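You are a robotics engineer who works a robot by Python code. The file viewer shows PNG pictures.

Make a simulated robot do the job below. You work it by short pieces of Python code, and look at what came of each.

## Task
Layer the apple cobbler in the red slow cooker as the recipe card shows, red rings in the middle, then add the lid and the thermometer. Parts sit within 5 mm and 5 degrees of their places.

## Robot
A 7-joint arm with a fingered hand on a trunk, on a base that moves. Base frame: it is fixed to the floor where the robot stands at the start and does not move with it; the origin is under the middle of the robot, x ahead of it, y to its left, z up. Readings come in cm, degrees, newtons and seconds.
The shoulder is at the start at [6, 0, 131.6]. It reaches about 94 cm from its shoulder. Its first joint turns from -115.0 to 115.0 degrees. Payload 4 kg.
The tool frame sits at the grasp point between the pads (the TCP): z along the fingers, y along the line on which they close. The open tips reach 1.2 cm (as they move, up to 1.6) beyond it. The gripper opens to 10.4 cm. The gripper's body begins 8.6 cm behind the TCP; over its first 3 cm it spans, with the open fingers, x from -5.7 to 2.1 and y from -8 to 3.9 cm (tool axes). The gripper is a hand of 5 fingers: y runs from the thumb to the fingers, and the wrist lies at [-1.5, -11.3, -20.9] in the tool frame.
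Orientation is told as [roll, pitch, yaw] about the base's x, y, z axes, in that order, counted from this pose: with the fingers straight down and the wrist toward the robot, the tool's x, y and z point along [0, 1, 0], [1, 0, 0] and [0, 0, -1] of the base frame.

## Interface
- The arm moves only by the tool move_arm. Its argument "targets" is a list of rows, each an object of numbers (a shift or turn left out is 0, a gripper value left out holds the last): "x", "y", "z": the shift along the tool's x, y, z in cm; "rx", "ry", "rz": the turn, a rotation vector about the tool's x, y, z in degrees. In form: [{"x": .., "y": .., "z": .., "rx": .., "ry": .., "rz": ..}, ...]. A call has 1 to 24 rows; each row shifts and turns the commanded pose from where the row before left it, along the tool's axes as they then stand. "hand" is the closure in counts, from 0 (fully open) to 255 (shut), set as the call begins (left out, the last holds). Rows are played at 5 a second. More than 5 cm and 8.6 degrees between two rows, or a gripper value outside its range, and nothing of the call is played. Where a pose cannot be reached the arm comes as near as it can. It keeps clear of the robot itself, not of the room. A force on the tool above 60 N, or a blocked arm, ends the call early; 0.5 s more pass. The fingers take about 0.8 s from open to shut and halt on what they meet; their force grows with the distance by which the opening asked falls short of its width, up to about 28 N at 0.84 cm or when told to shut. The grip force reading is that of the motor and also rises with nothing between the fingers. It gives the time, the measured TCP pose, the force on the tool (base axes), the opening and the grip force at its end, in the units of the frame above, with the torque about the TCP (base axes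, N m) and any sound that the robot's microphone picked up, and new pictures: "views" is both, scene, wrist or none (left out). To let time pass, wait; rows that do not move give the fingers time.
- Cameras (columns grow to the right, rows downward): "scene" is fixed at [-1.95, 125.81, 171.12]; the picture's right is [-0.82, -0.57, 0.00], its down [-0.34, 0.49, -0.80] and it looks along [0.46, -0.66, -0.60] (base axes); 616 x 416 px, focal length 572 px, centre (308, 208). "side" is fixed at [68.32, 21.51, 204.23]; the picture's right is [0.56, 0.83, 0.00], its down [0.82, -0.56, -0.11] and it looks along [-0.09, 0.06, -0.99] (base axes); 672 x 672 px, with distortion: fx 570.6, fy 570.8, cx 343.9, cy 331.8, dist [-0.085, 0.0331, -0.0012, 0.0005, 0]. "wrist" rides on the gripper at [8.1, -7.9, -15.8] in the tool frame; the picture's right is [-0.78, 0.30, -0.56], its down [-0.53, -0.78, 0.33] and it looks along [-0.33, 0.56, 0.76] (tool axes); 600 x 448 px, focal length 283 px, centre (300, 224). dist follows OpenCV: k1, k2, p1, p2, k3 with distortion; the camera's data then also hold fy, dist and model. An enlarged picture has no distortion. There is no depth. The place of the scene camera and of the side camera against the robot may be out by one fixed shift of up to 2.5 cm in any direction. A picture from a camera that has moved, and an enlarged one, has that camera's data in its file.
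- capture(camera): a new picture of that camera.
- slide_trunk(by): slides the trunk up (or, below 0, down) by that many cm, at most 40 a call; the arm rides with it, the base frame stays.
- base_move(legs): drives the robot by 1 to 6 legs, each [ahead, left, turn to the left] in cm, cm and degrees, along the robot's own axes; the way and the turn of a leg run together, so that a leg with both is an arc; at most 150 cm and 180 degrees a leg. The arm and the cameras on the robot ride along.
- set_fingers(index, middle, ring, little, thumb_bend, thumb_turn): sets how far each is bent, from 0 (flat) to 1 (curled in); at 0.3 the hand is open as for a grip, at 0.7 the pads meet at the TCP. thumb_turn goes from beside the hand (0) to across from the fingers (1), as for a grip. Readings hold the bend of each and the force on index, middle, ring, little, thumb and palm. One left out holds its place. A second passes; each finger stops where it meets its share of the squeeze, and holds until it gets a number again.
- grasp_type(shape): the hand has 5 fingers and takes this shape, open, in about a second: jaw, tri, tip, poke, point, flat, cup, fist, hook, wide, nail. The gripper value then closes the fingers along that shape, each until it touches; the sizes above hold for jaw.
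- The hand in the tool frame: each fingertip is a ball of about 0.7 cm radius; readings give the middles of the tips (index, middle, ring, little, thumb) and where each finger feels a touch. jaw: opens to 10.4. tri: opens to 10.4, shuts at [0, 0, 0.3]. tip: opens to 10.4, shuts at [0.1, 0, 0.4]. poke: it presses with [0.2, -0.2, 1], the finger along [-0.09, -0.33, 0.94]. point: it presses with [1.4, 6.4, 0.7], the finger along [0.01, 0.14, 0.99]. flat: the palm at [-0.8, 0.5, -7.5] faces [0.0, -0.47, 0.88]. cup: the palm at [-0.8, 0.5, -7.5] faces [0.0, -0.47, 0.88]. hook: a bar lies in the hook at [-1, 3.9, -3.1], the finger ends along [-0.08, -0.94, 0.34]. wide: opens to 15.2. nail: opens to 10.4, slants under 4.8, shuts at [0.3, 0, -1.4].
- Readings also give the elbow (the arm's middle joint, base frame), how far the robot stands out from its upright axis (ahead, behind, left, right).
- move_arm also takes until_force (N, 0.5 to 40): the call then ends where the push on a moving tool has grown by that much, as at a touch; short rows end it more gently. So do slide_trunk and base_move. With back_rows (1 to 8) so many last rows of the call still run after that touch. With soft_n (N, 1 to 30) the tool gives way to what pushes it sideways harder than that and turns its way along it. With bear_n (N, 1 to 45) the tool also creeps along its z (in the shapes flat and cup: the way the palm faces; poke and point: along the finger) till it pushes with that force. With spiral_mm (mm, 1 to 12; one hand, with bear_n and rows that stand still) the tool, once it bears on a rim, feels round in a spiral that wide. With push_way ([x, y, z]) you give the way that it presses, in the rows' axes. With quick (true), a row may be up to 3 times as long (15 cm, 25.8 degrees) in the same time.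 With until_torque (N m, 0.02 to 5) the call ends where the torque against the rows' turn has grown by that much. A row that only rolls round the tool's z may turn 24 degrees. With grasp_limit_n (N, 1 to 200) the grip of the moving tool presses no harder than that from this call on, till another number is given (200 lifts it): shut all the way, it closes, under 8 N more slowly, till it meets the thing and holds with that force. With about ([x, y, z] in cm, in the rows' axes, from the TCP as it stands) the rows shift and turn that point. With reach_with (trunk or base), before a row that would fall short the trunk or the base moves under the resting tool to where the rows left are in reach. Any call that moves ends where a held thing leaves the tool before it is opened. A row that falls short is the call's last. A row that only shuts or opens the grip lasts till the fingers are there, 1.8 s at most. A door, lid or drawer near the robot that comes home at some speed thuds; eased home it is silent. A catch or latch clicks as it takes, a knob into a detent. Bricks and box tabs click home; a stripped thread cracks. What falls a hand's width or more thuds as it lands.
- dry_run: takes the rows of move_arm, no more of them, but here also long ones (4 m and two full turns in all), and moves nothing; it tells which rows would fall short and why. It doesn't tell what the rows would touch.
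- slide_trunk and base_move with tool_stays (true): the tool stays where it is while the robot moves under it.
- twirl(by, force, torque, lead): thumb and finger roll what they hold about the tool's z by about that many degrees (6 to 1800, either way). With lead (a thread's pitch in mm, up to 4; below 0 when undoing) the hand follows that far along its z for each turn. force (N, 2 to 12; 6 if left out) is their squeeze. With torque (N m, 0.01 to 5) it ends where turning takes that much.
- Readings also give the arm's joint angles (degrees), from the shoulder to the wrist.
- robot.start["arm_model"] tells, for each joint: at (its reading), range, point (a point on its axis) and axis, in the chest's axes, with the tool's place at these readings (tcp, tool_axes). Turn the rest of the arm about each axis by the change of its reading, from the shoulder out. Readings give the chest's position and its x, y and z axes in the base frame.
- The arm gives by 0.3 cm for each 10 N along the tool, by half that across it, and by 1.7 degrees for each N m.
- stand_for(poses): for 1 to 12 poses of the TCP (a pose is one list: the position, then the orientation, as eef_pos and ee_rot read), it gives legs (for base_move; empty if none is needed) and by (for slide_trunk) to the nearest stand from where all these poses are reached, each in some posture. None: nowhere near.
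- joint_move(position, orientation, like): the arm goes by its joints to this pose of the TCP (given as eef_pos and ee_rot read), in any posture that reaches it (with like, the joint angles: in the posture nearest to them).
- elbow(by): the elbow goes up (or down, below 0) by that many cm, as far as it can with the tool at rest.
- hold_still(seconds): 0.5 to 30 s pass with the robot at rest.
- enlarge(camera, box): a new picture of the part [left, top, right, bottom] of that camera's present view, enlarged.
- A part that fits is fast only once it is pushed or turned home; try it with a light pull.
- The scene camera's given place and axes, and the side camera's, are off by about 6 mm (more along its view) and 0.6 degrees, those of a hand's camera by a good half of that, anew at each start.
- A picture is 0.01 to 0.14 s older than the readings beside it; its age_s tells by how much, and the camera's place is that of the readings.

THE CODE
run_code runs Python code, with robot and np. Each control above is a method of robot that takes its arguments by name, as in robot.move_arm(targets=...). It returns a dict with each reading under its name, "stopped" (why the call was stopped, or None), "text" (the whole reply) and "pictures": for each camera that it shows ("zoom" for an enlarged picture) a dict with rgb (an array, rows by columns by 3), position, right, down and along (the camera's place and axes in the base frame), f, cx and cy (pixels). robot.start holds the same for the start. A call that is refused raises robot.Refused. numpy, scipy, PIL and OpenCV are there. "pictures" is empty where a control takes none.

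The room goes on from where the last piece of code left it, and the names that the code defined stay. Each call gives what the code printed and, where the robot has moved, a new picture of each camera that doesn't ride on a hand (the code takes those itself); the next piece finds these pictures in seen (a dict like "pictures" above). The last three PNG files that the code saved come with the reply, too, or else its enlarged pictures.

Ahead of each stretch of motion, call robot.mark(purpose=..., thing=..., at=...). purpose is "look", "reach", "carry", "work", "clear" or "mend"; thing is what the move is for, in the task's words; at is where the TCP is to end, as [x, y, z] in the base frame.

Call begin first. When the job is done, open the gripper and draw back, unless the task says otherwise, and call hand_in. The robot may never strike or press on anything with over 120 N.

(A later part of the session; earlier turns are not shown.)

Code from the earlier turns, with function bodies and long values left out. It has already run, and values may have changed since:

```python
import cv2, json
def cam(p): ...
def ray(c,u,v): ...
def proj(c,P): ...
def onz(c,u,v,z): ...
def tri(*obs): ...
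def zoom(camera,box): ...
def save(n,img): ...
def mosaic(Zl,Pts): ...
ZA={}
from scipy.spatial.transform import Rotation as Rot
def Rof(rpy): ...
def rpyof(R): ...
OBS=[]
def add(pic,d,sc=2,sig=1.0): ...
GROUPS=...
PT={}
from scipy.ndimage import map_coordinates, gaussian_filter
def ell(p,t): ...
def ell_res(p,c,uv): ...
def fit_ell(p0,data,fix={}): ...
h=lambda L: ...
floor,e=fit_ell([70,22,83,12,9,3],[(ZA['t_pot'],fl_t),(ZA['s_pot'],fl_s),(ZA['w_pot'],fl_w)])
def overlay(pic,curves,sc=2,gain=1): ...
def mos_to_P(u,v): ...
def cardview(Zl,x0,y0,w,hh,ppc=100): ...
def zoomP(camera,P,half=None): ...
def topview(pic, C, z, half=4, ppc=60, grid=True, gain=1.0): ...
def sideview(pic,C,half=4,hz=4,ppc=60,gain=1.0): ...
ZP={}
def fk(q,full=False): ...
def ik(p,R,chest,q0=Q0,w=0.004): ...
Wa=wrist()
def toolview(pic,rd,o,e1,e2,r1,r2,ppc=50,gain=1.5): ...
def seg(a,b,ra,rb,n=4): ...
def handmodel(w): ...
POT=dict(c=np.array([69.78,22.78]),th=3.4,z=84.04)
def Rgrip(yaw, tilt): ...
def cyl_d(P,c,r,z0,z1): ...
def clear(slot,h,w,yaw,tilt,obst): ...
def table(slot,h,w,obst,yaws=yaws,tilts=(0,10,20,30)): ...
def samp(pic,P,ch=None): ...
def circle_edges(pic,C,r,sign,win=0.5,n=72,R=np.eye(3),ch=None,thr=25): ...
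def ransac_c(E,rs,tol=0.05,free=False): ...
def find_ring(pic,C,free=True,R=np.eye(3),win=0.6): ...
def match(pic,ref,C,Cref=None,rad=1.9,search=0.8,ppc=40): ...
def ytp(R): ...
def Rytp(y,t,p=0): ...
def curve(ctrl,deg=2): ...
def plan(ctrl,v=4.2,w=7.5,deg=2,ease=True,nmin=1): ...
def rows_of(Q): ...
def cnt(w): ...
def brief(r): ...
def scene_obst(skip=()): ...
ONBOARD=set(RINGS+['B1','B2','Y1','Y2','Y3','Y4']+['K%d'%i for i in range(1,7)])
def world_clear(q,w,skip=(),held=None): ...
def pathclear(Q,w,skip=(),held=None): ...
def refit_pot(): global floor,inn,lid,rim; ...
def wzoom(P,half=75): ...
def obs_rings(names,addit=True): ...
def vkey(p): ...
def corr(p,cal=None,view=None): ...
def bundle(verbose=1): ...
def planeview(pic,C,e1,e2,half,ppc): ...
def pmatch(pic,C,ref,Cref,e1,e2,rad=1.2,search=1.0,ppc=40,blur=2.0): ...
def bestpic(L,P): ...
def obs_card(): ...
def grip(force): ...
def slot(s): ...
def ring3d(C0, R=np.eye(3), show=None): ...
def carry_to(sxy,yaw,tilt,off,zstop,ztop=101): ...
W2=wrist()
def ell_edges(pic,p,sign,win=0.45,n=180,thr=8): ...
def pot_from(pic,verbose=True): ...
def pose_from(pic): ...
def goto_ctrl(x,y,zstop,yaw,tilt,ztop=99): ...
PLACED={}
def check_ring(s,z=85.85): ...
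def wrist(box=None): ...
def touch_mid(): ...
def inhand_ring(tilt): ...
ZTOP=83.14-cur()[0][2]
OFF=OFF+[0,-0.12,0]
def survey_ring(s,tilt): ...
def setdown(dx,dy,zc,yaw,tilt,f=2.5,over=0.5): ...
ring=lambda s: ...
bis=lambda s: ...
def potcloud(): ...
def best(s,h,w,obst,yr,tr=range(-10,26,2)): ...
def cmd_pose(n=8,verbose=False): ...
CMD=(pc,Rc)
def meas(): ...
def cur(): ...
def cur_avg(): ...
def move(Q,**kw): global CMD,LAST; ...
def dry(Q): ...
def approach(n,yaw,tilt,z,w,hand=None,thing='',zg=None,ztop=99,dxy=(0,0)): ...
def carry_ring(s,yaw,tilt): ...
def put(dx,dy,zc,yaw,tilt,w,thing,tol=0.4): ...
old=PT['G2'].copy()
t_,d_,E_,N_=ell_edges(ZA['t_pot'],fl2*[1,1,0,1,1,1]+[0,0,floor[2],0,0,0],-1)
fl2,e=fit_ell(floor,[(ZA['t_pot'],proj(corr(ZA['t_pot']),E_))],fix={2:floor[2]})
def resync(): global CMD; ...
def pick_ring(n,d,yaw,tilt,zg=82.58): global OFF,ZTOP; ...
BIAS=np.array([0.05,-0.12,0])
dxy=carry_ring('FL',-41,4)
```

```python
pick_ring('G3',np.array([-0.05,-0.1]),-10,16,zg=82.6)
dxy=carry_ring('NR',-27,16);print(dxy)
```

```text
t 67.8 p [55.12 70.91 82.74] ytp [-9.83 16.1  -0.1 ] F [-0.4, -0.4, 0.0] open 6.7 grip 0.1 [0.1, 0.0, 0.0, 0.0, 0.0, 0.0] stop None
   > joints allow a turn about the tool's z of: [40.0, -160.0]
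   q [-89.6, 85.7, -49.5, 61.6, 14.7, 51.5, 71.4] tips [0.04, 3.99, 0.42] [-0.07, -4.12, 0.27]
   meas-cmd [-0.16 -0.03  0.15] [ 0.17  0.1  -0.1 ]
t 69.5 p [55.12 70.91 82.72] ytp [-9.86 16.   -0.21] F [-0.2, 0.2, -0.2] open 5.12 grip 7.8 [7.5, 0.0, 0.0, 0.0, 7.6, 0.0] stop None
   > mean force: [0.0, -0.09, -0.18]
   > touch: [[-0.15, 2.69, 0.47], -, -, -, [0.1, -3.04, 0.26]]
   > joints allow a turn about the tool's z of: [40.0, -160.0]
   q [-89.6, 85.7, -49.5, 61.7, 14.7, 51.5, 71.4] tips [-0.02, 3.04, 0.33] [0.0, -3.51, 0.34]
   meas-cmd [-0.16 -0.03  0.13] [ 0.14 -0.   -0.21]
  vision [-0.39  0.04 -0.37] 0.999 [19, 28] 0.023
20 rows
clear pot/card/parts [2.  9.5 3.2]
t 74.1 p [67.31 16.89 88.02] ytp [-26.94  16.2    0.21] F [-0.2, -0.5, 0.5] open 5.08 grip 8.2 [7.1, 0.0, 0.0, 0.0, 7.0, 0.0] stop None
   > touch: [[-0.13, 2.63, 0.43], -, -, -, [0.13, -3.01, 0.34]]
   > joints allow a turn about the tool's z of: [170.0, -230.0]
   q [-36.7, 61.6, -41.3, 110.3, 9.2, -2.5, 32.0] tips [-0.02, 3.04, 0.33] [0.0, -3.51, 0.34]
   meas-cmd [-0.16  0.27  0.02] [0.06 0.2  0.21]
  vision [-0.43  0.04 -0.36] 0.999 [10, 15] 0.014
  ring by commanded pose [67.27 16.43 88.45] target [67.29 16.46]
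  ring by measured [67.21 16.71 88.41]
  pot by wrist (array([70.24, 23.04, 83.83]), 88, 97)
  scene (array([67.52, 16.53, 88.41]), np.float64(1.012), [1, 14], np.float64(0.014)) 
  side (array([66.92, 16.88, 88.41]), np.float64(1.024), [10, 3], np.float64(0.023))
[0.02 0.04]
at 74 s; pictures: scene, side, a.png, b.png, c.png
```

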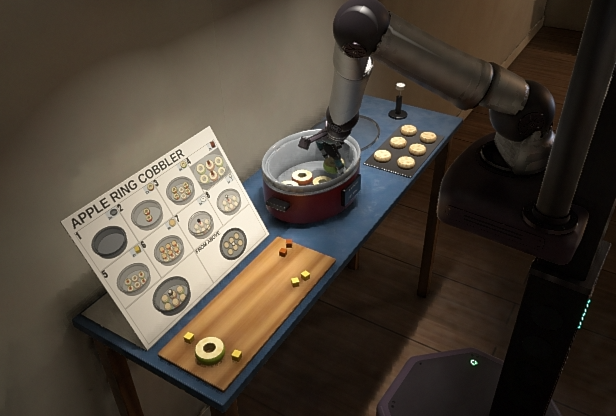

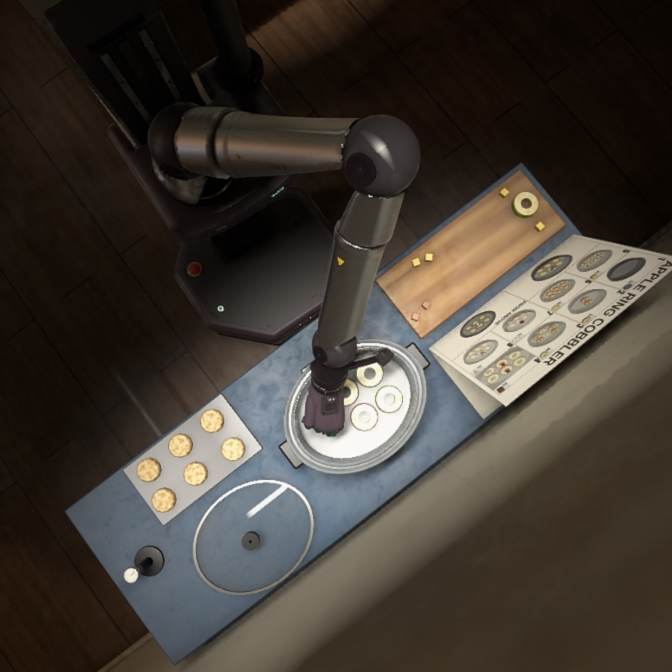

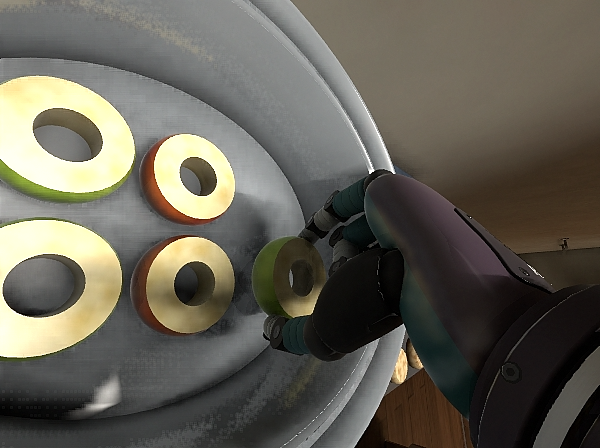

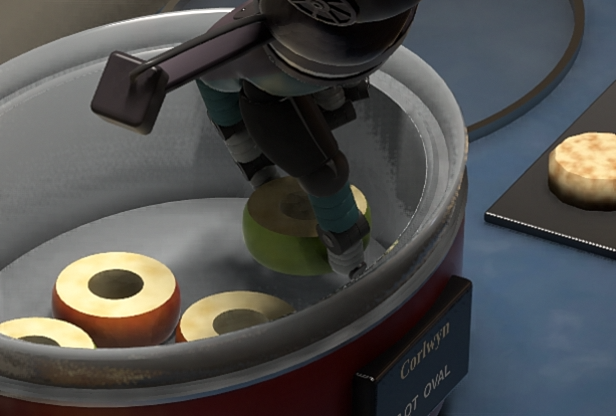

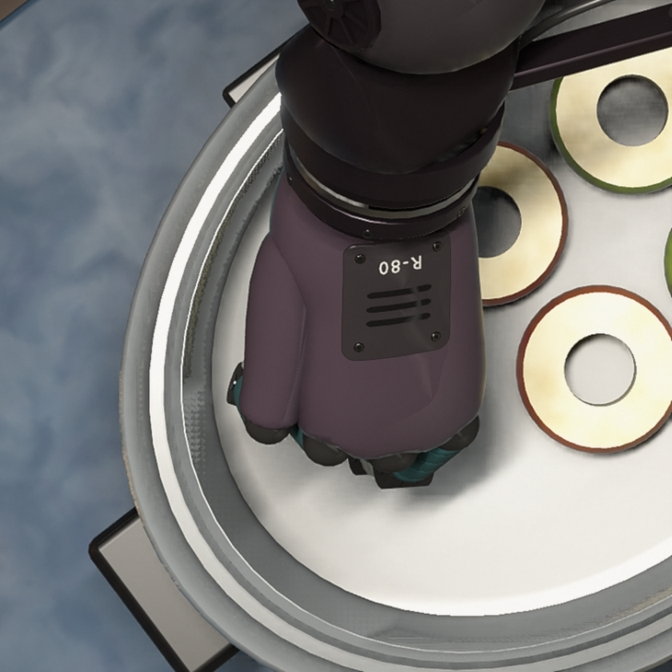

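```python
put(0.04,-0.08,85.25,-27,16,6.6,'green apple ring')
print([(y,float(world_clear(np.array([*PT['G4'][:2],82.5,y,12,0]),6.9,['G4'])[2])) for y in range(45,91,5)])
approach('G4',63,12,86,7,thing='green apple ring',zg=82.55,ztop=100)
PLACED['NR'],zt=check_ring('NR')
for s in ['RN']: check_ring(s)
obs_rings(['G4']);resync()
```

```text
t 76.4 p [67.43 16.56 85.09] ytp [-26.94  16.2    0.21] F [0.3, 0.0, 1.1] open 5.07 grip 7.5 [7.5, 0.1, 0.0, 0.0, 7.6, 0.1] stop stopped in row 9: the force on the tool changed by as much as was asked; the commanded pose now lies on the row's line, as far along as the tool got
   > touch: [[-0.08, 2.74, 0.5], -, -, -, [0.09, -3.0, 0.25]]
   > joints allow a turn about the tool's z of: [170.0, -230.0]
   > stopped in row 9: the force on the tool changed by as much as was asked; the commanded pose now lies on the row's line, as far along as the tool got
   q [-35.3, 66.1, -39.7, 108.3, 10.4, -4.8, 33.0] tips [-0.02, 3.04, 0.33] [0.0, -3.51, 0.34]
   meas-cmd [-0.02  0.04 -0.02] [-0.06  0.14 -0.11]
t 77.9 p [67.43 16.56 85.1 ] ytp [-26.94  16.2    0.21] F [0.0, 0.4, 1.0] open 6.77 grip 0.0 [0.0, 0.0, 0.0, 0.0, 0.1, 0.1] stop None
   > mean force: [0.16, -0.24, -0.06]
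   > joints allow a turn about the tool's z of: [170.0, -230.0]
   q [-35.2, 66.0, -39.7, 108.3, 10.4, -4.8, 32.9] tips [-0.07, 3.97, 0.43] [0.02, -4.06, 0.29]
   meas-cmd [-0.02  0.04 -0.01] [-0.06  0.14 -0.11]
[(45, -0.1), (50, 0.3), (55, 0.6), (60, 1.0), (65, 1.3), (70, 1.7), (75, 2.0), (80, 2.4), (85, 2.7), (90, 3.0)]
21 rows
clear pot/card/parts [ 1.6 10.3  1.9]
t 82.7 p [55.61 79.   86.18] ytp [63.2 11.8  0. ] F [0.2, 0.6, 0.4] open 6.77 grip 0.1 [0.1, 0.1, 0.0, 0.0, 0.0, 0.0] stop None
   > joints allow a turn about the tool's z of: [110.0, -100.0]
   q [-67.1, 65.2, -12.1, 77.6, -8.6, 0.3, 7.0] tips [-0.07, 3.97, 0.43] [0.02, -4.06, 0.29]
   meas-cmd [ 0.14 -0.22  0.18] [ 0.2 -0.2 -0. ]
NR [67.37 16.55 85.85] in crock [-3.11 -6.31] err [0.09 0.09] 0.996 [72, 72] 0.011
RN [66.77 22.87 85.85] in crock [-3.35  0.02] err [-0.15  0.02] 0.996 [72, 72] 0.012
G4 [-0.14 -0.07  0.  ] 0.994 [48, 56] 0.013
  resync [ 0.   -0.02  0.01] [0.01 0.   0.03] meas-cmd [ 0.05 -0.24  0.08]
at 83 s; pictures: scene, side, 336_zoom.png, 337_zoom.png, 338_zoom.png
```

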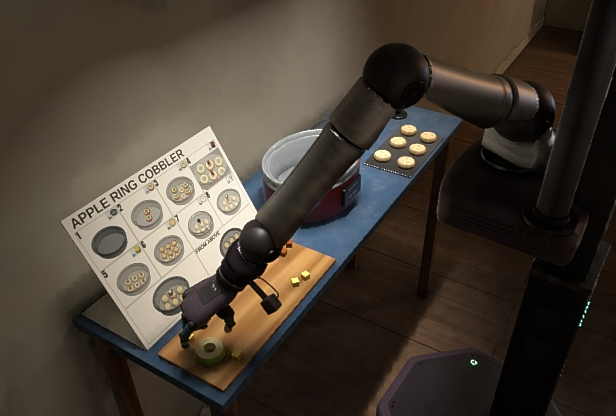

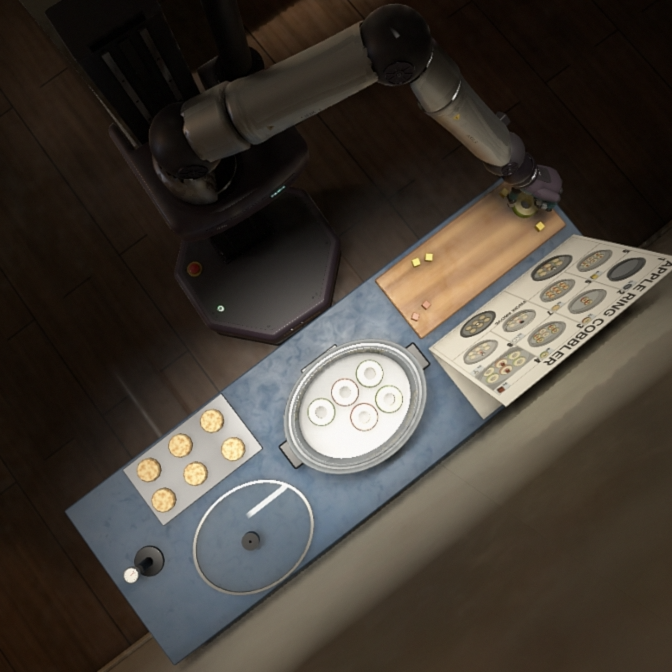

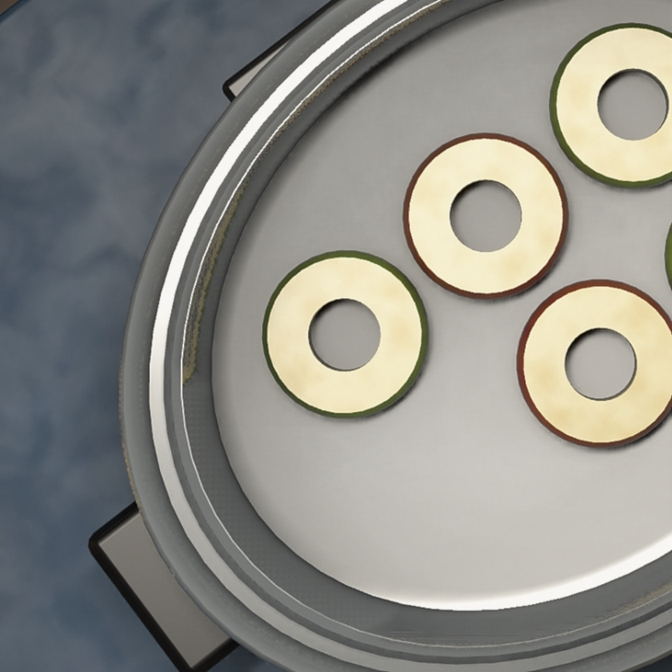

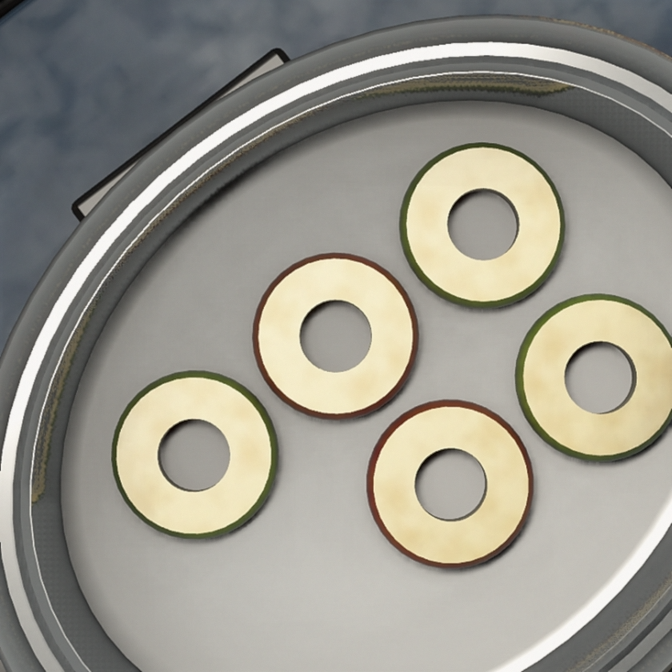

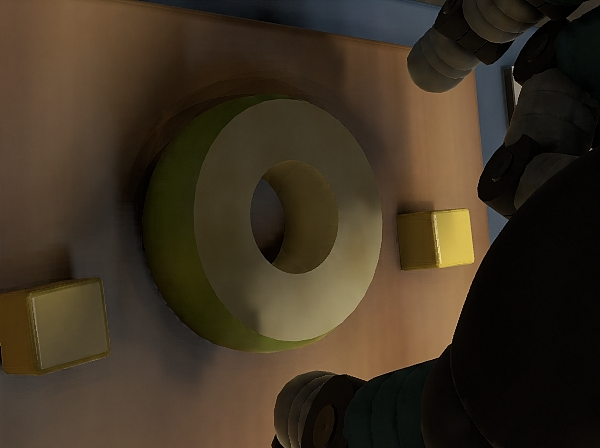

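```python
pick_ring('G4',np.array([-0.1,0.03]),63,12,zg=82.5)
dxy=carry_ring('FR',48,12);print(dxy)
```

```text
t 84.0 p [55.37 79.37 82.53] ytp [63.18 11.8  -0.1 ] F [-0.5, -0.7, 0.2] open 6.77 grip 0.2 [0.0, 0.1, 0.0, 0.1, 0.0, 0.0] stop None
   > joints allow a turn about the tool's z of: [100.0, -90.0]
   q [-68.1, 70.4, -13.2, 74.5, -7.4, -1.6, 8.0] tips [-0.07, 3.97, 0.43] [0.02, -4.06, 0.29]
   meas-cmd [0.02 0.01 0.04] [ 0.18 -0.2  -0.1 ]
t 85.7 p [55.36 79.36 82.5 ] ytp [63.18 11.8  -0.1 ] F [0.6, -0.7, 0.3] open 5.06 grip 8.6 [7.6, 0.0, 0.1, 0.0, 7.8, 0.0] stop None
   > mean force: [-0.01, 0.08, -0.12]
   > touch: [[0.09, 2.62, 0.43], -, -, -, [-0.16, -3.02, 0.23]]
   > joints allow a turn about the tool's z of: [100.0, -90.0]
   q [-68.1, 70.4, -13.3, 74.5, -7.4, -1.6, 8.0] tips [0.08, 3.01, 0.41] [-0.06, -3.58, 0.26]
   meas-cmd [0.01 0.   0.01] [ 0.18 -0.2  -0.1 ]
  vision [-0.35 -0.12 -0.64] 0.998 [40, 35] 0.018
22 rows
clear pot/card/parts [1.7 9.6 2. ]
t 91.5 p [73.61 17.25 88.13] ytp [48.04 11.8   0.2 ] F [-0.1, -0.3, -1.1] open 5.02 grip 8.2 [7.4, 0.1, 0.0, 0.1, 7.4, 0.0] stop None
   > touch: [[0.05, 2.62, 0.43], -, -, -, [-0.13, -3.06, 0.33]]
   > joints allow a turn about the tool's z of: [360.0, -160.0]
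   q [50.7, 67.2, 45.9, 97.1, -43.3, 9.1, -45.4] tips [0.08, 3.01, 0.41] [-0.06, -3.58, 0.26]
   meas-cmd [-0.11  0.14  0.13] [ 0.04 -0.2   0.2 ]
  vision [-0.36 -0.1  -0.64] 1.0 [35, 39] 0.021
  ring by commanded pose [73.7  16.83 88.69] target [73.68 16.83]
  ring by measured [73.57 17.01 88.82]
  pot by wrist (array([70.14, 23.17, 83.88]), 78, 124)
  scene (array([73.72, 16.81, 88.82]), np.float64(0.997), [66, 52], np.float64(0.017)) 
  side (array([73.49, 16.48, 88.82]), np.float64(1.01), [24, 6], np.float64(0.036))
[-0.02  0.  ]
at 92 s; pictures: scene, side, a.png, b.png, c.png
```

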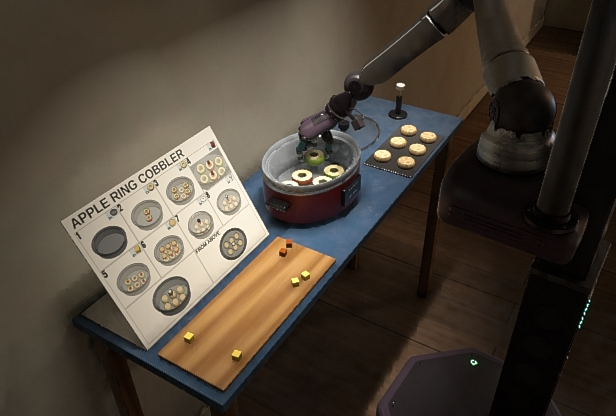

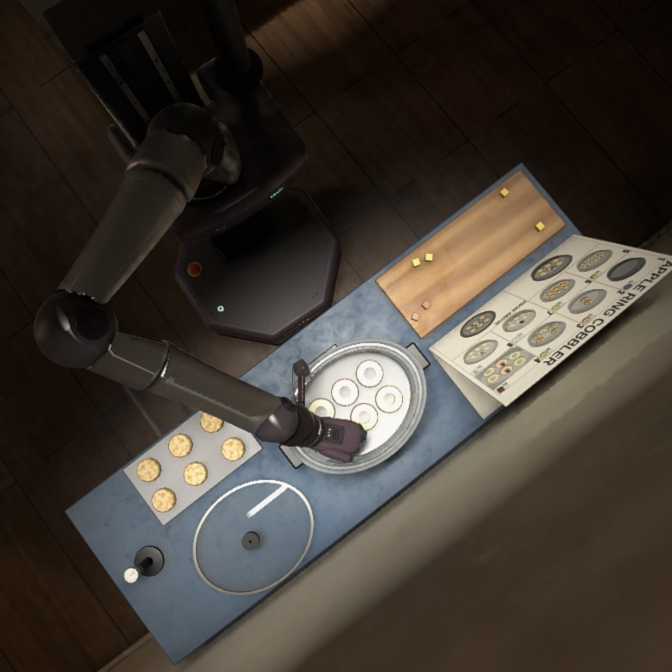

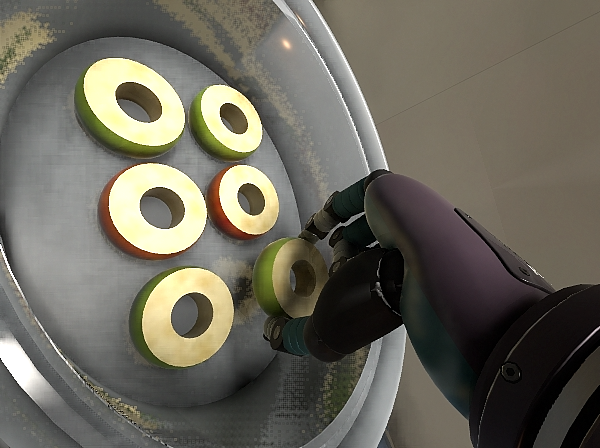

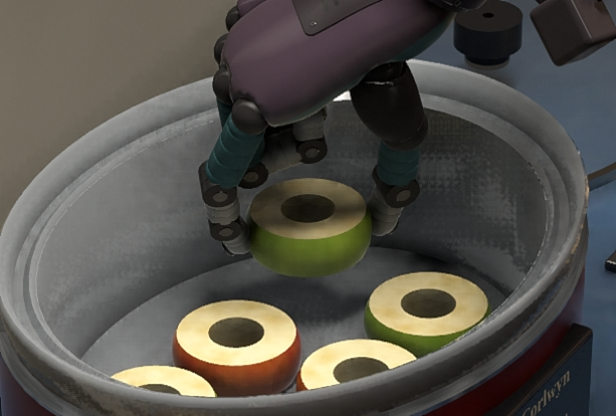

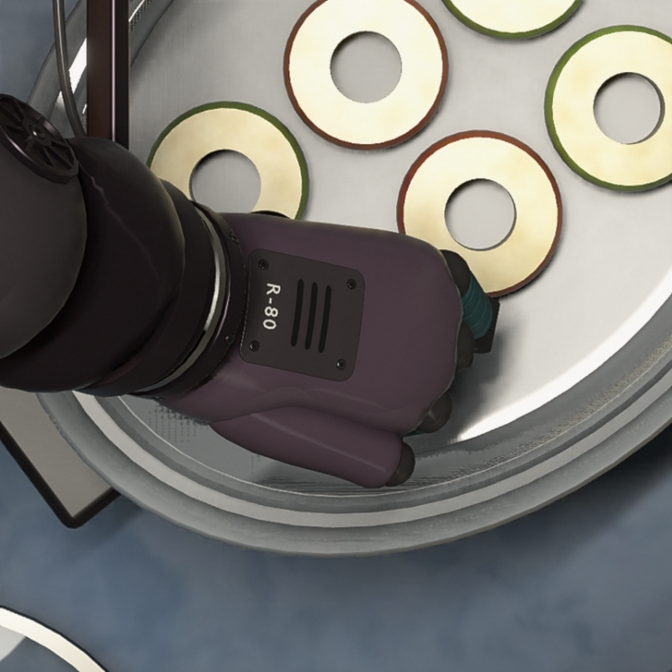

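```python
def obs_placed(cams=('wrist',),names=None,addit=True):
    for s in names or list(PLACED):
        P=PT.get('p'+s,PLACED[s])
        for cm in cams:
            z=wzoom(P,90) if cm=='wrist' else zoomP(cm,P)
            if z is None: continue
            C,sc,k,e=find_ring(z,P);ok=k[0]>38 and k[1]>38 and e<0.025;print(s,cm,C-P,sc,k,e,ok)
            if ok and addit: OBS.append(('p'+s,z,*proj(corr(z),C),1.5 if cm=='wrist' else 0.7));PT.setdefault('p'+s,P.copy())
obs_placed(('wrist','side','scene'))
put(0.02,-0.05,85.05,48,12,6.5,'green apple ring')
```

```text
RF wrist [-0.06  0.11  0.  ] 0.99 [72, 72] 0.014 True
RF side [ 0. -0.  0.] 0.997 [72, 57] 0.014 True
RF scene [-0.03  0.06  0.  ] 0.997 [72, 72] 0.009 True
RN wrist [-0.02  0.12  0.  ] 0.989 [72, 72] 0.014 True
RN side [-0. -0.  0.] 0.995 [72, 72] 0.012 True
RN scene [-0.02  0.06  0.  ] 0.994 [43, 38] 0.011 False
NL wrist [-0.01  0.08  0.  ] 0.989 [72, 72] 0.014 True
NL side [-0.  0.  0.] 0.996 [72, 72] 0.011 True
NL scene [0.47 0.25 0.  ] 1.014 [3, 1] 0.001 False
FL wrist [-0.03  0.09  0.  ] 0.991 [72, 72] 0.013 True
FL side [-0.01 -0.    0.  ] 0.995 [72, 72] 0.011 True
FL scene [-0.02  0.04  0.  ] 0.994 [23, 28] 0.011 False
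NR wrist [-0.03  0.14  0.  ] 0.99 [72, 72] 0.014 True
NR side [-0.  0.  0.] 0.996 [57, 40] 0.014 True
NR scene [-0.01  0.03  0.  ] 0.997 [72, 72] 0.011 True
t 94.0 p [73.74 17.03 84.96] ytp [48.04 11.9   0.2 ] F [-0.8, 0.2, 0.8] open 5.02 grip 7.6 [8.2, 0.0, 0.0, 0.1, 7.9, 0.0] stop stopped in row 10: the force on the tool changed by as much as was asked; the commanded pose now lies on the row's line, as far along as the tool got
   > touch: [[0.09, 2.55, 0.37], -, -, -, [-0.08, -3.01, 0.34]]
   > joints allow a turn about the tool's z of: [360.0, -160.0]
   > stopped in row 10: the force on the tool changed by as much as was asked; the commanded pose now lies on the row's line, as far along as the tool got
   q [49.5, 71.1, 43.7, 95.1, -44.4, 6.9, -46.6] tips [0.08, 3.01, 0.41] [-0.06, -3.58, 0.26]
   meas-cmd [ 0.04  0.02 -0.02] [-0.03 -0.04  0.1 ]
t 95.5 p [73.73 17.02 84.97] ytp [48.04 11.9   0.2 ] F [-0.6, 0.5, 0.2] open 6.53 grip 0.1 [0.0, 0.0, 0.0, 0.0, 0.1, 0.1] stop None
   > mean force: [-0.06, -0.06, -0.22]
   > joints allow a turn about the tool's z of: [360.0, -160.0]
   q [49.5, 71.1, 43.7, 95.1, -44.4, 6.9, -46.5] tips [-0.02, 3.92, 0.42] [0.06, -4.08, 0.33]
   meas-cmd [ 0.03  0.01 -0.01] [-0.03 -0.04  0.1 ]
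at 95 s; pictures: scene, side, 377_zoom.png, 378_zoom.png, 379_zoom.png
```

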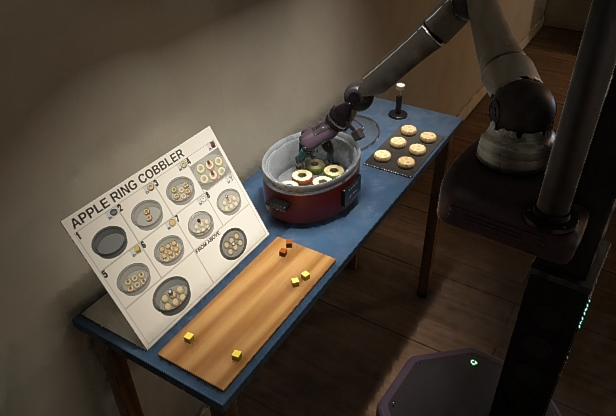

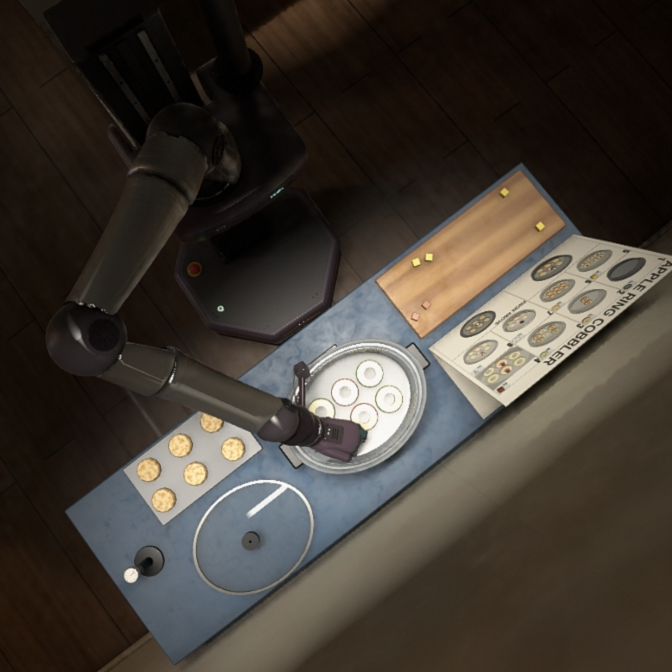

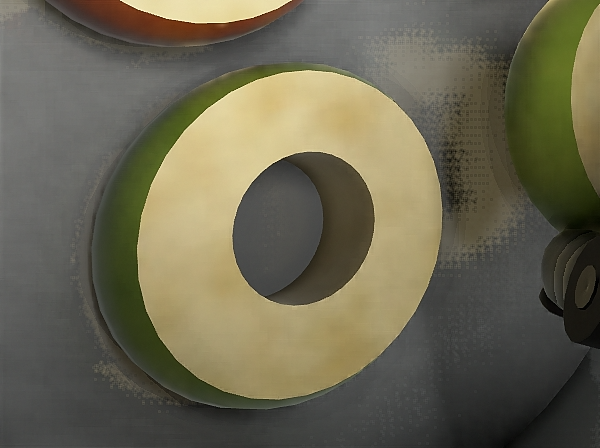

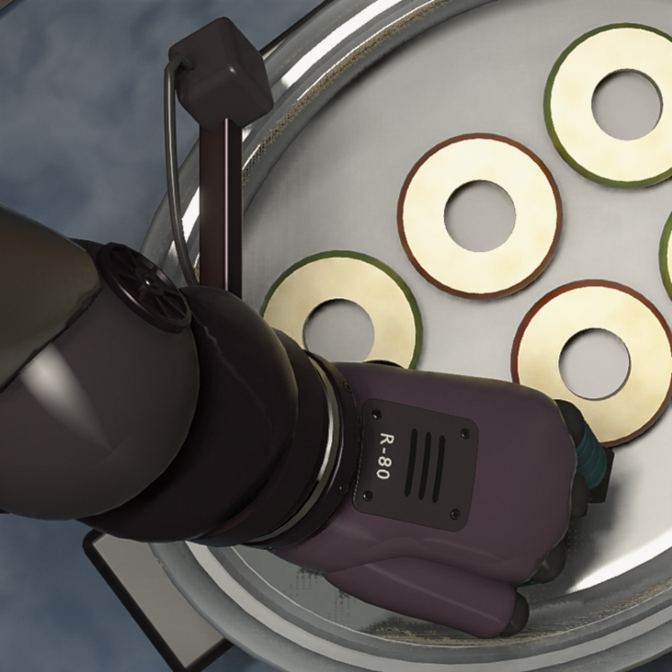

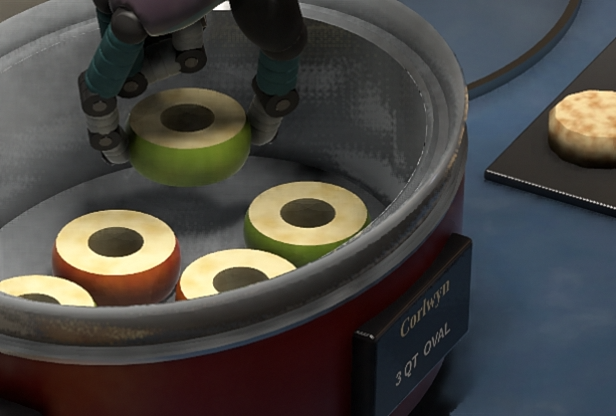

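```python
CY=dict(B1=35.6,B2=12.7,Y1=-13.2,Y2=50.7,Y3=12,Y4=6.7)
def cube_pts(C,R,a):  # C: centre of top face
    h=a/2;V=np.array([[sx*h,sy*h,-a*sz] for sz in(0,1) for sx,sy in[(-1,-1),(1,-1),(1,1),(-1,1)]]);return C+V@R.T
def cube_edges(C,R,a,o):
    V=cube_pts(C,R,a);cen=V.mean(0);F=[(0,1,2,3),(4,5,6,7),(0,1,5,4),(1,2,6,5),(2,3,7,6),(3,0,4,7)];E={}
    for f in F:
        m=V[list(f)].mean(0);vis=(m-cen)@(o-m)>0
        for i in range(4): E.setdefault(tuple(sorted((f[i],f[(i+1)%4]))),[]).append(vis)
    return [(V[i],V[j],sum(v)) for (i,j),v in E.items() if any(v)]
def Rz(a): return Rot.from_euler('z',a,degrees=True).as_matrix()
def gradimg(pic,s=1.2):
    im=np.log(pic['rgb'].astype(float)+12);im=np.dstack([im.mean(2),1.5*(im[...,0]-im[...,1]),1.0*(im[...,1]-im[...,2])])
    return [gaussian_filter(im,(s,s,0),order=o) for o in((0,1,0),(1,0,0))]
def edge_score(pic,G,edges,cap=0.12):
    c=corr(pic);tot=0
    for A,B,k in edges:
        t=np.linspace(0.12,0.88,14)[:,None];uv=proj(c,A+(B-A)*t)-0.5;d=uv[-1]-uv[0];L=np.linalg.norm(d);nrm=np.array([d[1],-d[0]])/L
        g=np.stack([map_coordinates(G[0][...,ch],[uv[:,1],uv[:,0]],order=1)*nrm[0]+map_coordinates(G[1][...,ch],[uv[:,1],uv[:,0]],order=1)*nrm[1] for ch in range(3)],1)
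        tot+=np.tanh(np.linalg.norm(g,axis=1)/cap).mean()*(1 if k==1 else 0.5)
    return tot
from scipy.optimize import minimize
def draw_edges(pic,edges,sc=2,gain=1.3,crop=None,im=None):
    if im is None: im=cv2.resize(np.clip(pic['rgb']*gain,0,255).astype(np.uint8),None,fx=sc,fy=sc,interpolation=cv2.INTER_CUBIC)
    c=corr(pic)
    for A,B,k in edges:
        for u,v in proj(c,A+(B-A)*np.linspace(0,1,9)[:,None])*sc: cv2.circle(im,(int(u*16-8),int(v*16-8)),18,(255,0,255),-1,cv2.LINE_AA,4)
    if crop:
        u,v=(proj(c,np.mean([e[0] for e in edges],0))*sc).astype(int);im=cv2.copyMakeBorder(im,crop,crop,crop,crop,0)[v:v+2*crop,u:u+2*crop]
    return im
CA={};ims=[]
for n in CY:
    pics=ZP[n];Gs=[gradimg(p) for p in pics]
    f=lambda x:-sum(edge_score(p,G,cube_edges(x[:3],Rz(x[3]*20),x[4],corr(p)['position'])) for p,G in zip(pics,Gs))
    x0=np.array([*PT[n],CY[n]/20,1.47]);o=minimize(f,x0,method='Nelder-Mead',options=dict(initial_simplex=np.vstack([x0,x0+0.04*np.eye(5)]),xatol=0.003,fatol=1e-3))
    x=o.x;print(n,x[:3],x[:3]-PT[n],round(x[3]*20,1),round(x[4],2),round(o.fun,1));CA[n]=x[4];CY[n]=x[3]*20
    OBS[:]=[o_ for o_ in OBS if o_[0]!=n]
    for p in pics: OBS.append((n,p,*proj(corr(p),x[:3]),0.7))
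    PT[n]=x[:3].copy()
    ims.append(np.vstack([draw_edges(p,cube_edges(x[:3],Rz(x[3]*20),x[4],corr(p)['position']),3,crop=130) for p in pics]))
save('a.png',np.hstack(ims))
print('handle',tri((corr(ZA['t_pot']),1128/2,180/2),(corr(ZA['s_pot']),398/2,672/2)),tri((corr(ZA['t_pot']),1258/2,345/2),(corr(ZA['s_pot']),262/2,625/2)))
GROUPS.append(['pRF','pRN','pNL','pFL','pNR'])
bundle(0);print({k:PT[k] for k in PT if k[0] in 'pBY'})
```

```text
B1 [62.03 44.58 82.69] [0.01 0.07 0.01] 33.2 1.46 -14.3
B2 [61.25 47.97 82.67] [-0.02  0.03 -0.  ] 11.5 1.46 -13.5
Y1 [52.43 51.55 82.64] [-0.03  0.04 -0.12] -11.7 1.44 -13.1
Y2 [53.08 54.52 82.63] [-0.03  0.04 -0.13] 49.4 1.46 -12.8
Y3 [50.61 77.06 82.63] [-0.03  0.07 -0.13] 12.8 1.44 -12.9
Y4 [61.3  78.98 82.62] [-0.02  0.02 -0.14] 7.2 1.43 -12.8
handle (array([66.44, 39.99, 87.91]), [0.02, 0.02]) (array([71.89, 40.31, 87.87]), [0.02, 0.02])
scene [-0.43  1.24 -2.11  0.19 -0.89  0.15]
side [-0.71  0.89 -0.68 -0.14  0.06 -0.17]
wrist [-0.06 -0.06 -0.08 -0.18 -0.06  0.17]
wrist sd [0.06 0.05 0.08 0.09 0.08 0.07] cost 34.5 418
{'B1': array([61.96, 44.57, 82.74]), 'B2': array([61.18, 47.96, 82.74]), 'Y1': array([52.36, 51.52, 82.69]), 'Y2': array([53.  , 54.49, 82.69]), 'Y3': array([50.51, 76.99, 82.69]), 'Y4': array([61.18, 78.93, 82.69]), 'pRF': array([73.13, 23.29, 85.88]), 'pRN': array([66.72, 22.9 , 85.88]), 'pNL': array([66.45, 29.27, 85.88]), 'pFL': array([73.03, 29.59, 85.88]), 'pNR': array([67.33, 16.61, 85.88])}
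at 95 s; pictures: a.png
```

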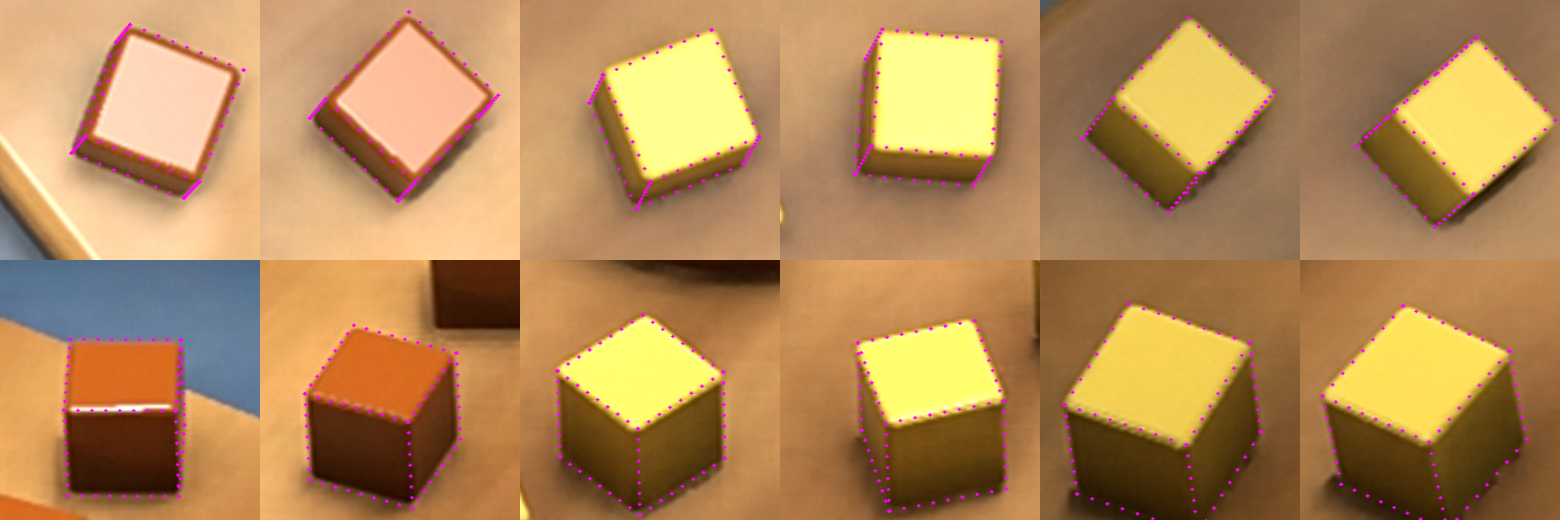

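```python
t_,d_,E_,N_=ell_edges(ZA['t_pot'],fl2,-1);fl2,e=fit_ell(fl2,[(ZA['t_pot'],proj(corr(ZA['t_pot']),E_))],fix={2:83.9});POT['c']=fl2[:2].copy();POT['z']=83.9;print(fl2)
_wc=world_clear
def world_clear(q,w,skip=(),held=None):
    o=_wc(q,w,skip,held);M=handmodel(w);P=M[:,:3]@Rytp(*q[3:6]).T+q[:3];L=(P-[*POT['c'],0])@Rz(POT['th'])
    d=np.linalg.norm(np.maximum(0,np.c_[np.abs(L[:,0])-3.1,np.abs(np.abs(L[:,1])-16)-1.5,np.abs(L[:,2]-87.3)-0.9]),axis=1)-M[:,3]
    o[0]=min(o[0],round(d.min(),1));return o
for n,ys in [('B2',[12,-78,102]),('B1',[34,-56]),('Y1',[-12.5,77.5]),('Y2',[50,-40]),('Y3',[12]),('Y4',[7])]:
    print(n,[(y,world_clear(np.array([*PT[n][:2],82.65,y,0,0]),3,[n])) for y in ys])
approach('B2',12,0,86,6.5,thing='brown cube',zg=82.7,ztop=100)
PLACED['FR'],zt=check_ring('FR')
for s in ['RF','RN','NL','FL','NR']: PLACED[s],_=check_ring(s)
resync()
def fit_cube(pic,C,yaw,a=1.46,fixz=True,Rb=np.eye(3),span=0.3):
    G=gradimg(pic,2.0);o_=corr(pic)['position']
    f=lambda x:-edge_score(pic,G,cube_edges(np.array(C)+Rb@[x[0],x[1],0],Rb@Rz(yaw+x[2]*20),a,o_),cap=0.06)
    g=np.arange(-span,span+.01,0.06);x0=min(([i,j,0] for i in g for j in g),key=f);x0=np.array(x0)
    o=minimize(f,x0,method='Nelder-Mead',options=dict(initial_simplex=np.vstack([x0,x0+0.04*np.eye(3)]),xatol=0.003,fatol=1e-3));x=o.x
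    Cn=np.array(C)+Rb@[x[0],x[1],0];return Cn,yaw+x[2]*20,round(-o.fun,1),cube_edges(Cn,Rb@Rz(yaw+x[2]*20),a,o_)
def see_cube(n):
    z=wzoom(PT[n],50);C,yw,sc,E=fit_cube(z,PT[n],CY[n]);print(n,'by wrist',C-PT[n],round(yw,1),sc,'rel tcp',C-z['tcp'])
    save('a.png',draw_edges(z,E,gain=1.6));return C,z
C,z=see_cube('B2');save('b.png',zt['rgb'])
```

```text
[70.06 23.08 83.9  12.52  9.8   3.18]
B2 [(12, array([3.2, 5. , 2.3])), (-78, array([ 4.2,  6.6, -0.7])), (102, array([ 2.6,  5.8, -0.7]))]
B1 [(34, array([0.8, 4.8, 1.5])), (-56, array([ 0.8,  5.4, -0.4]))]
Y1 [(-12.5, array([11.7, 12.5,  1.9])), (77.5, array([ 9.7, 12.9, -1. ]))]
Y2 [(50, array([12.9, 12.4, -0.5])), (-40, array([13.8, 12.2,  1. ]))]
Y3 [(12, array([29.6, 12.9,  5.8]))]
Y4 [(7, array([28.3,  3.6,  6.1]))]
15 rows
clear pot/card/parts [0.6 5.3 3.3]
t 99.7 p [61.36 47.92 85.97] ytp [12.  -0.   0.3] F [-0.1, 0.3, 0.9] open 6.53 grip 0.1 [0.0, 0.0, 0.0, 0.0, 0.0, 0.0] stop None
   > joints allow a turn about the tool's z of: [190.0, -230.0]
   q [-43.0, 52.3, -10.6, 114.5, 20.5, -21.0, 5.4] tips [-0.02, 3.92, 0.42] [0.06, -4.08, 0.33]
   meas-cmd [ 0.18 -0.04 -0.03] [ 0.  -0.   0.3]
FR [73.57 16.77 85.85] in crock [ 3.13 -6.5 ] err [-0.07 -0.1 ] 0.995 [72, 72] 0.011
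RF [73.13 23.29 85.85] in crock [3.08 0.03] err [-0.12  0.03] 0.996 [72, 72] 0.012
RN [66.72 22.9  85.85] in crock [-3.35  0.02] err [-0.15  0.02] 0.995 [72, 72] 0.011
NL [66.44 29.27 85.85] in crock [-3.26  6.39] err [-0.06 -0.01] 0.994 [72, 72] 0.011
FL [73.04 29.59 85.85] in crock [3.35 6.33] err [ 0.15 -0.07] 0.994 [72, 72] 0.012
NR [67.33 16.6  85.85] in crock [-3.1  -6.31] err [0.1  0.09] 0.995 [72, 72] 0.011
  resync [-0.01 -0.02  0.02] [0.02 0.06 0.09] meas-cmd [0.19 0.04 0.03]
B2 by wrist [0.06 0.01 0.  ] 14.8 5.6 rel tcp [-0.11 -0.07 -3.4 ]
at 100 s; pictures: scene, side, a.png, b.png
```

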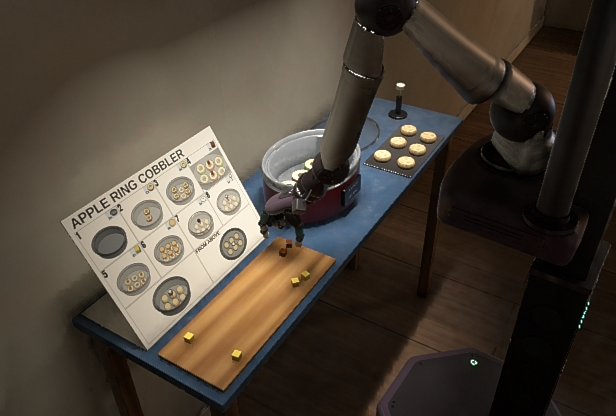

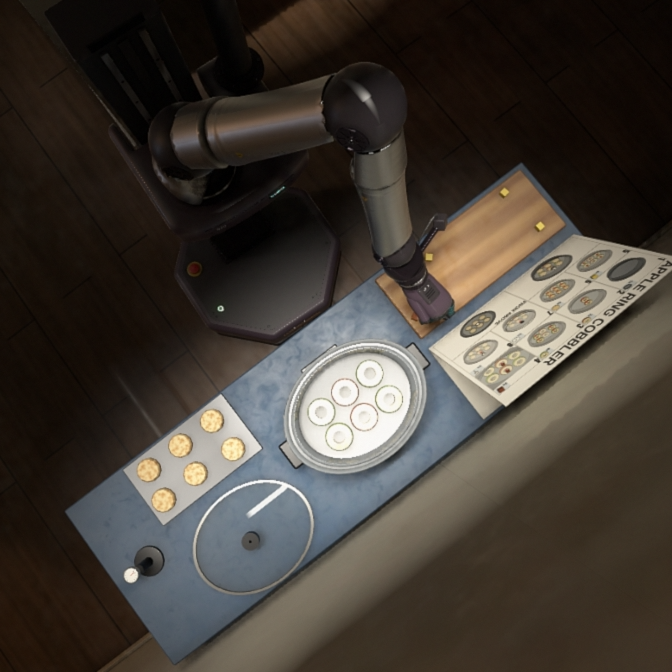

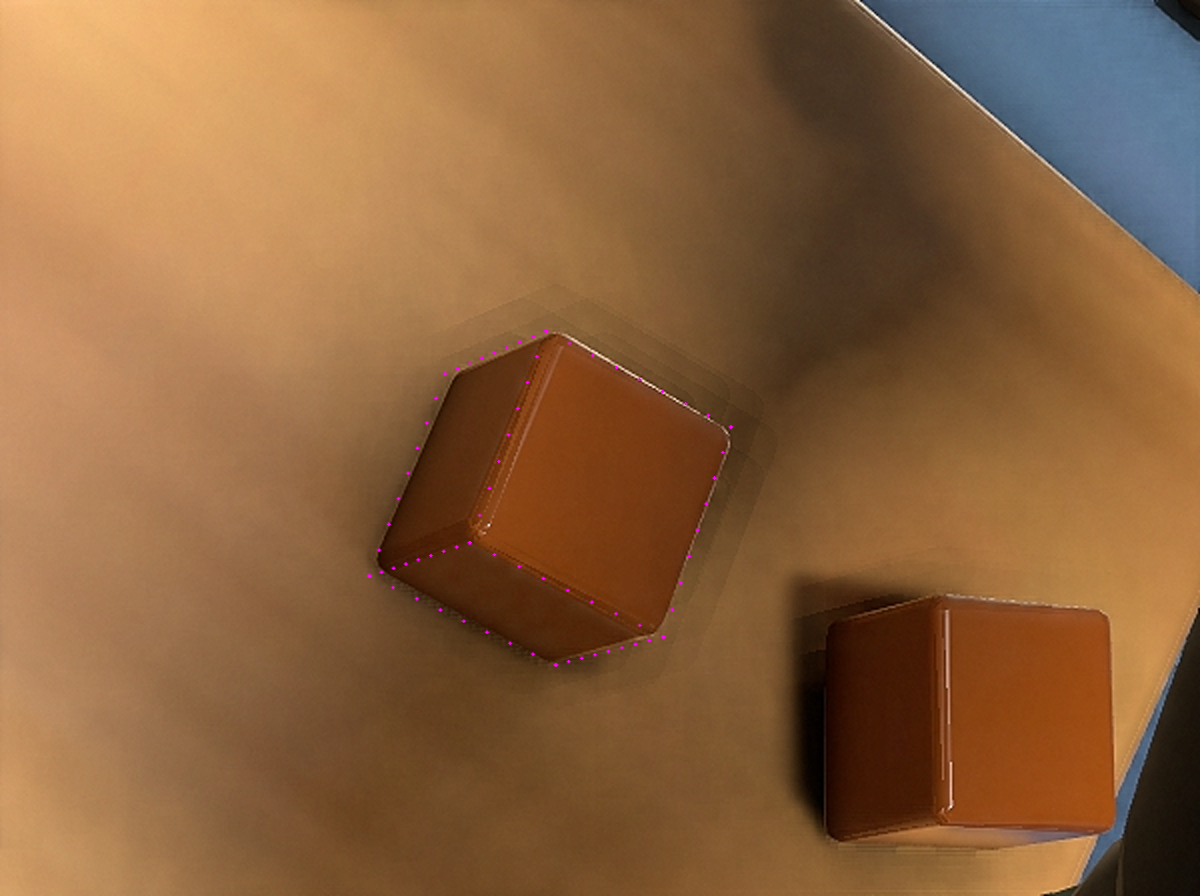

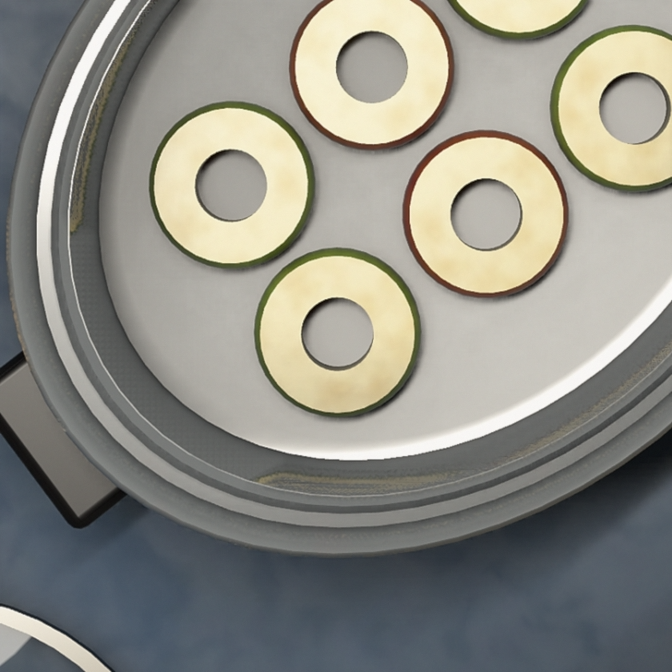

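```python
def pick_cube(n,xy,yaw,tilt,thing,zg=82.68,force=5):
    R=Rytp(yaw,tilt);x,y=np.array(xy)-(R@[0,-0.1,0.35])[:2];zg=zg-0.35*(1-np.cos(np.radians(tilt)))
    robot.mark(purpose="reach",thing=thing,at=[float(x),float(y),float(zg)])
    r=move(plan([[x,y,84.6,yaw,tilt],[x,y,zg,yaw,tilt]],v=1.3,nmin=3),hand=cnt(2.8));assert not r['stopped']
    z=wzoom(PT[n],50);save('b.png',np.clip(z['rgb']*1.6,0,255))
    return r
pick_cube('B2',PT['B2'][:2]+[0,0.0],13,0,'brown cube')
p,R=cur_avg();print('cube in tool',R.T@(PT['B2']-p))
zs=zoomP('scene',PT['B2']);save('a.png',cv2.resize(np.clip(zs['rgb']*1.5,0,255).astype(np.uint8),None,fx=2,fy=2))
```

```text
t 101.2 p [61.48 47.89 82.78] ytp [13.  -0.1  0.2] F [-0.6, -0.2, -0.8] open 2.65 grip 0.1 [0.0, 0.0, 0.0, 0.1, 0.1, 0.1] stop None
   > joints allow a turn about the tool's z of: [20.0, -50.0]
   q [-40.8, 57.9, -8.5, 112.3, 18.4, -25.0, 6.3] tips [0.1, 1.67, 0.28] [-0.02, -1.83, 0.36]
   meas-cmd [ 0.21 -0.09  0.1 ] [-0.  -0.1  0.2]
cube in tool [ 0.08 -0.22  0.04]
at 101 s; pictures: scene, side, b.png, a.png
```

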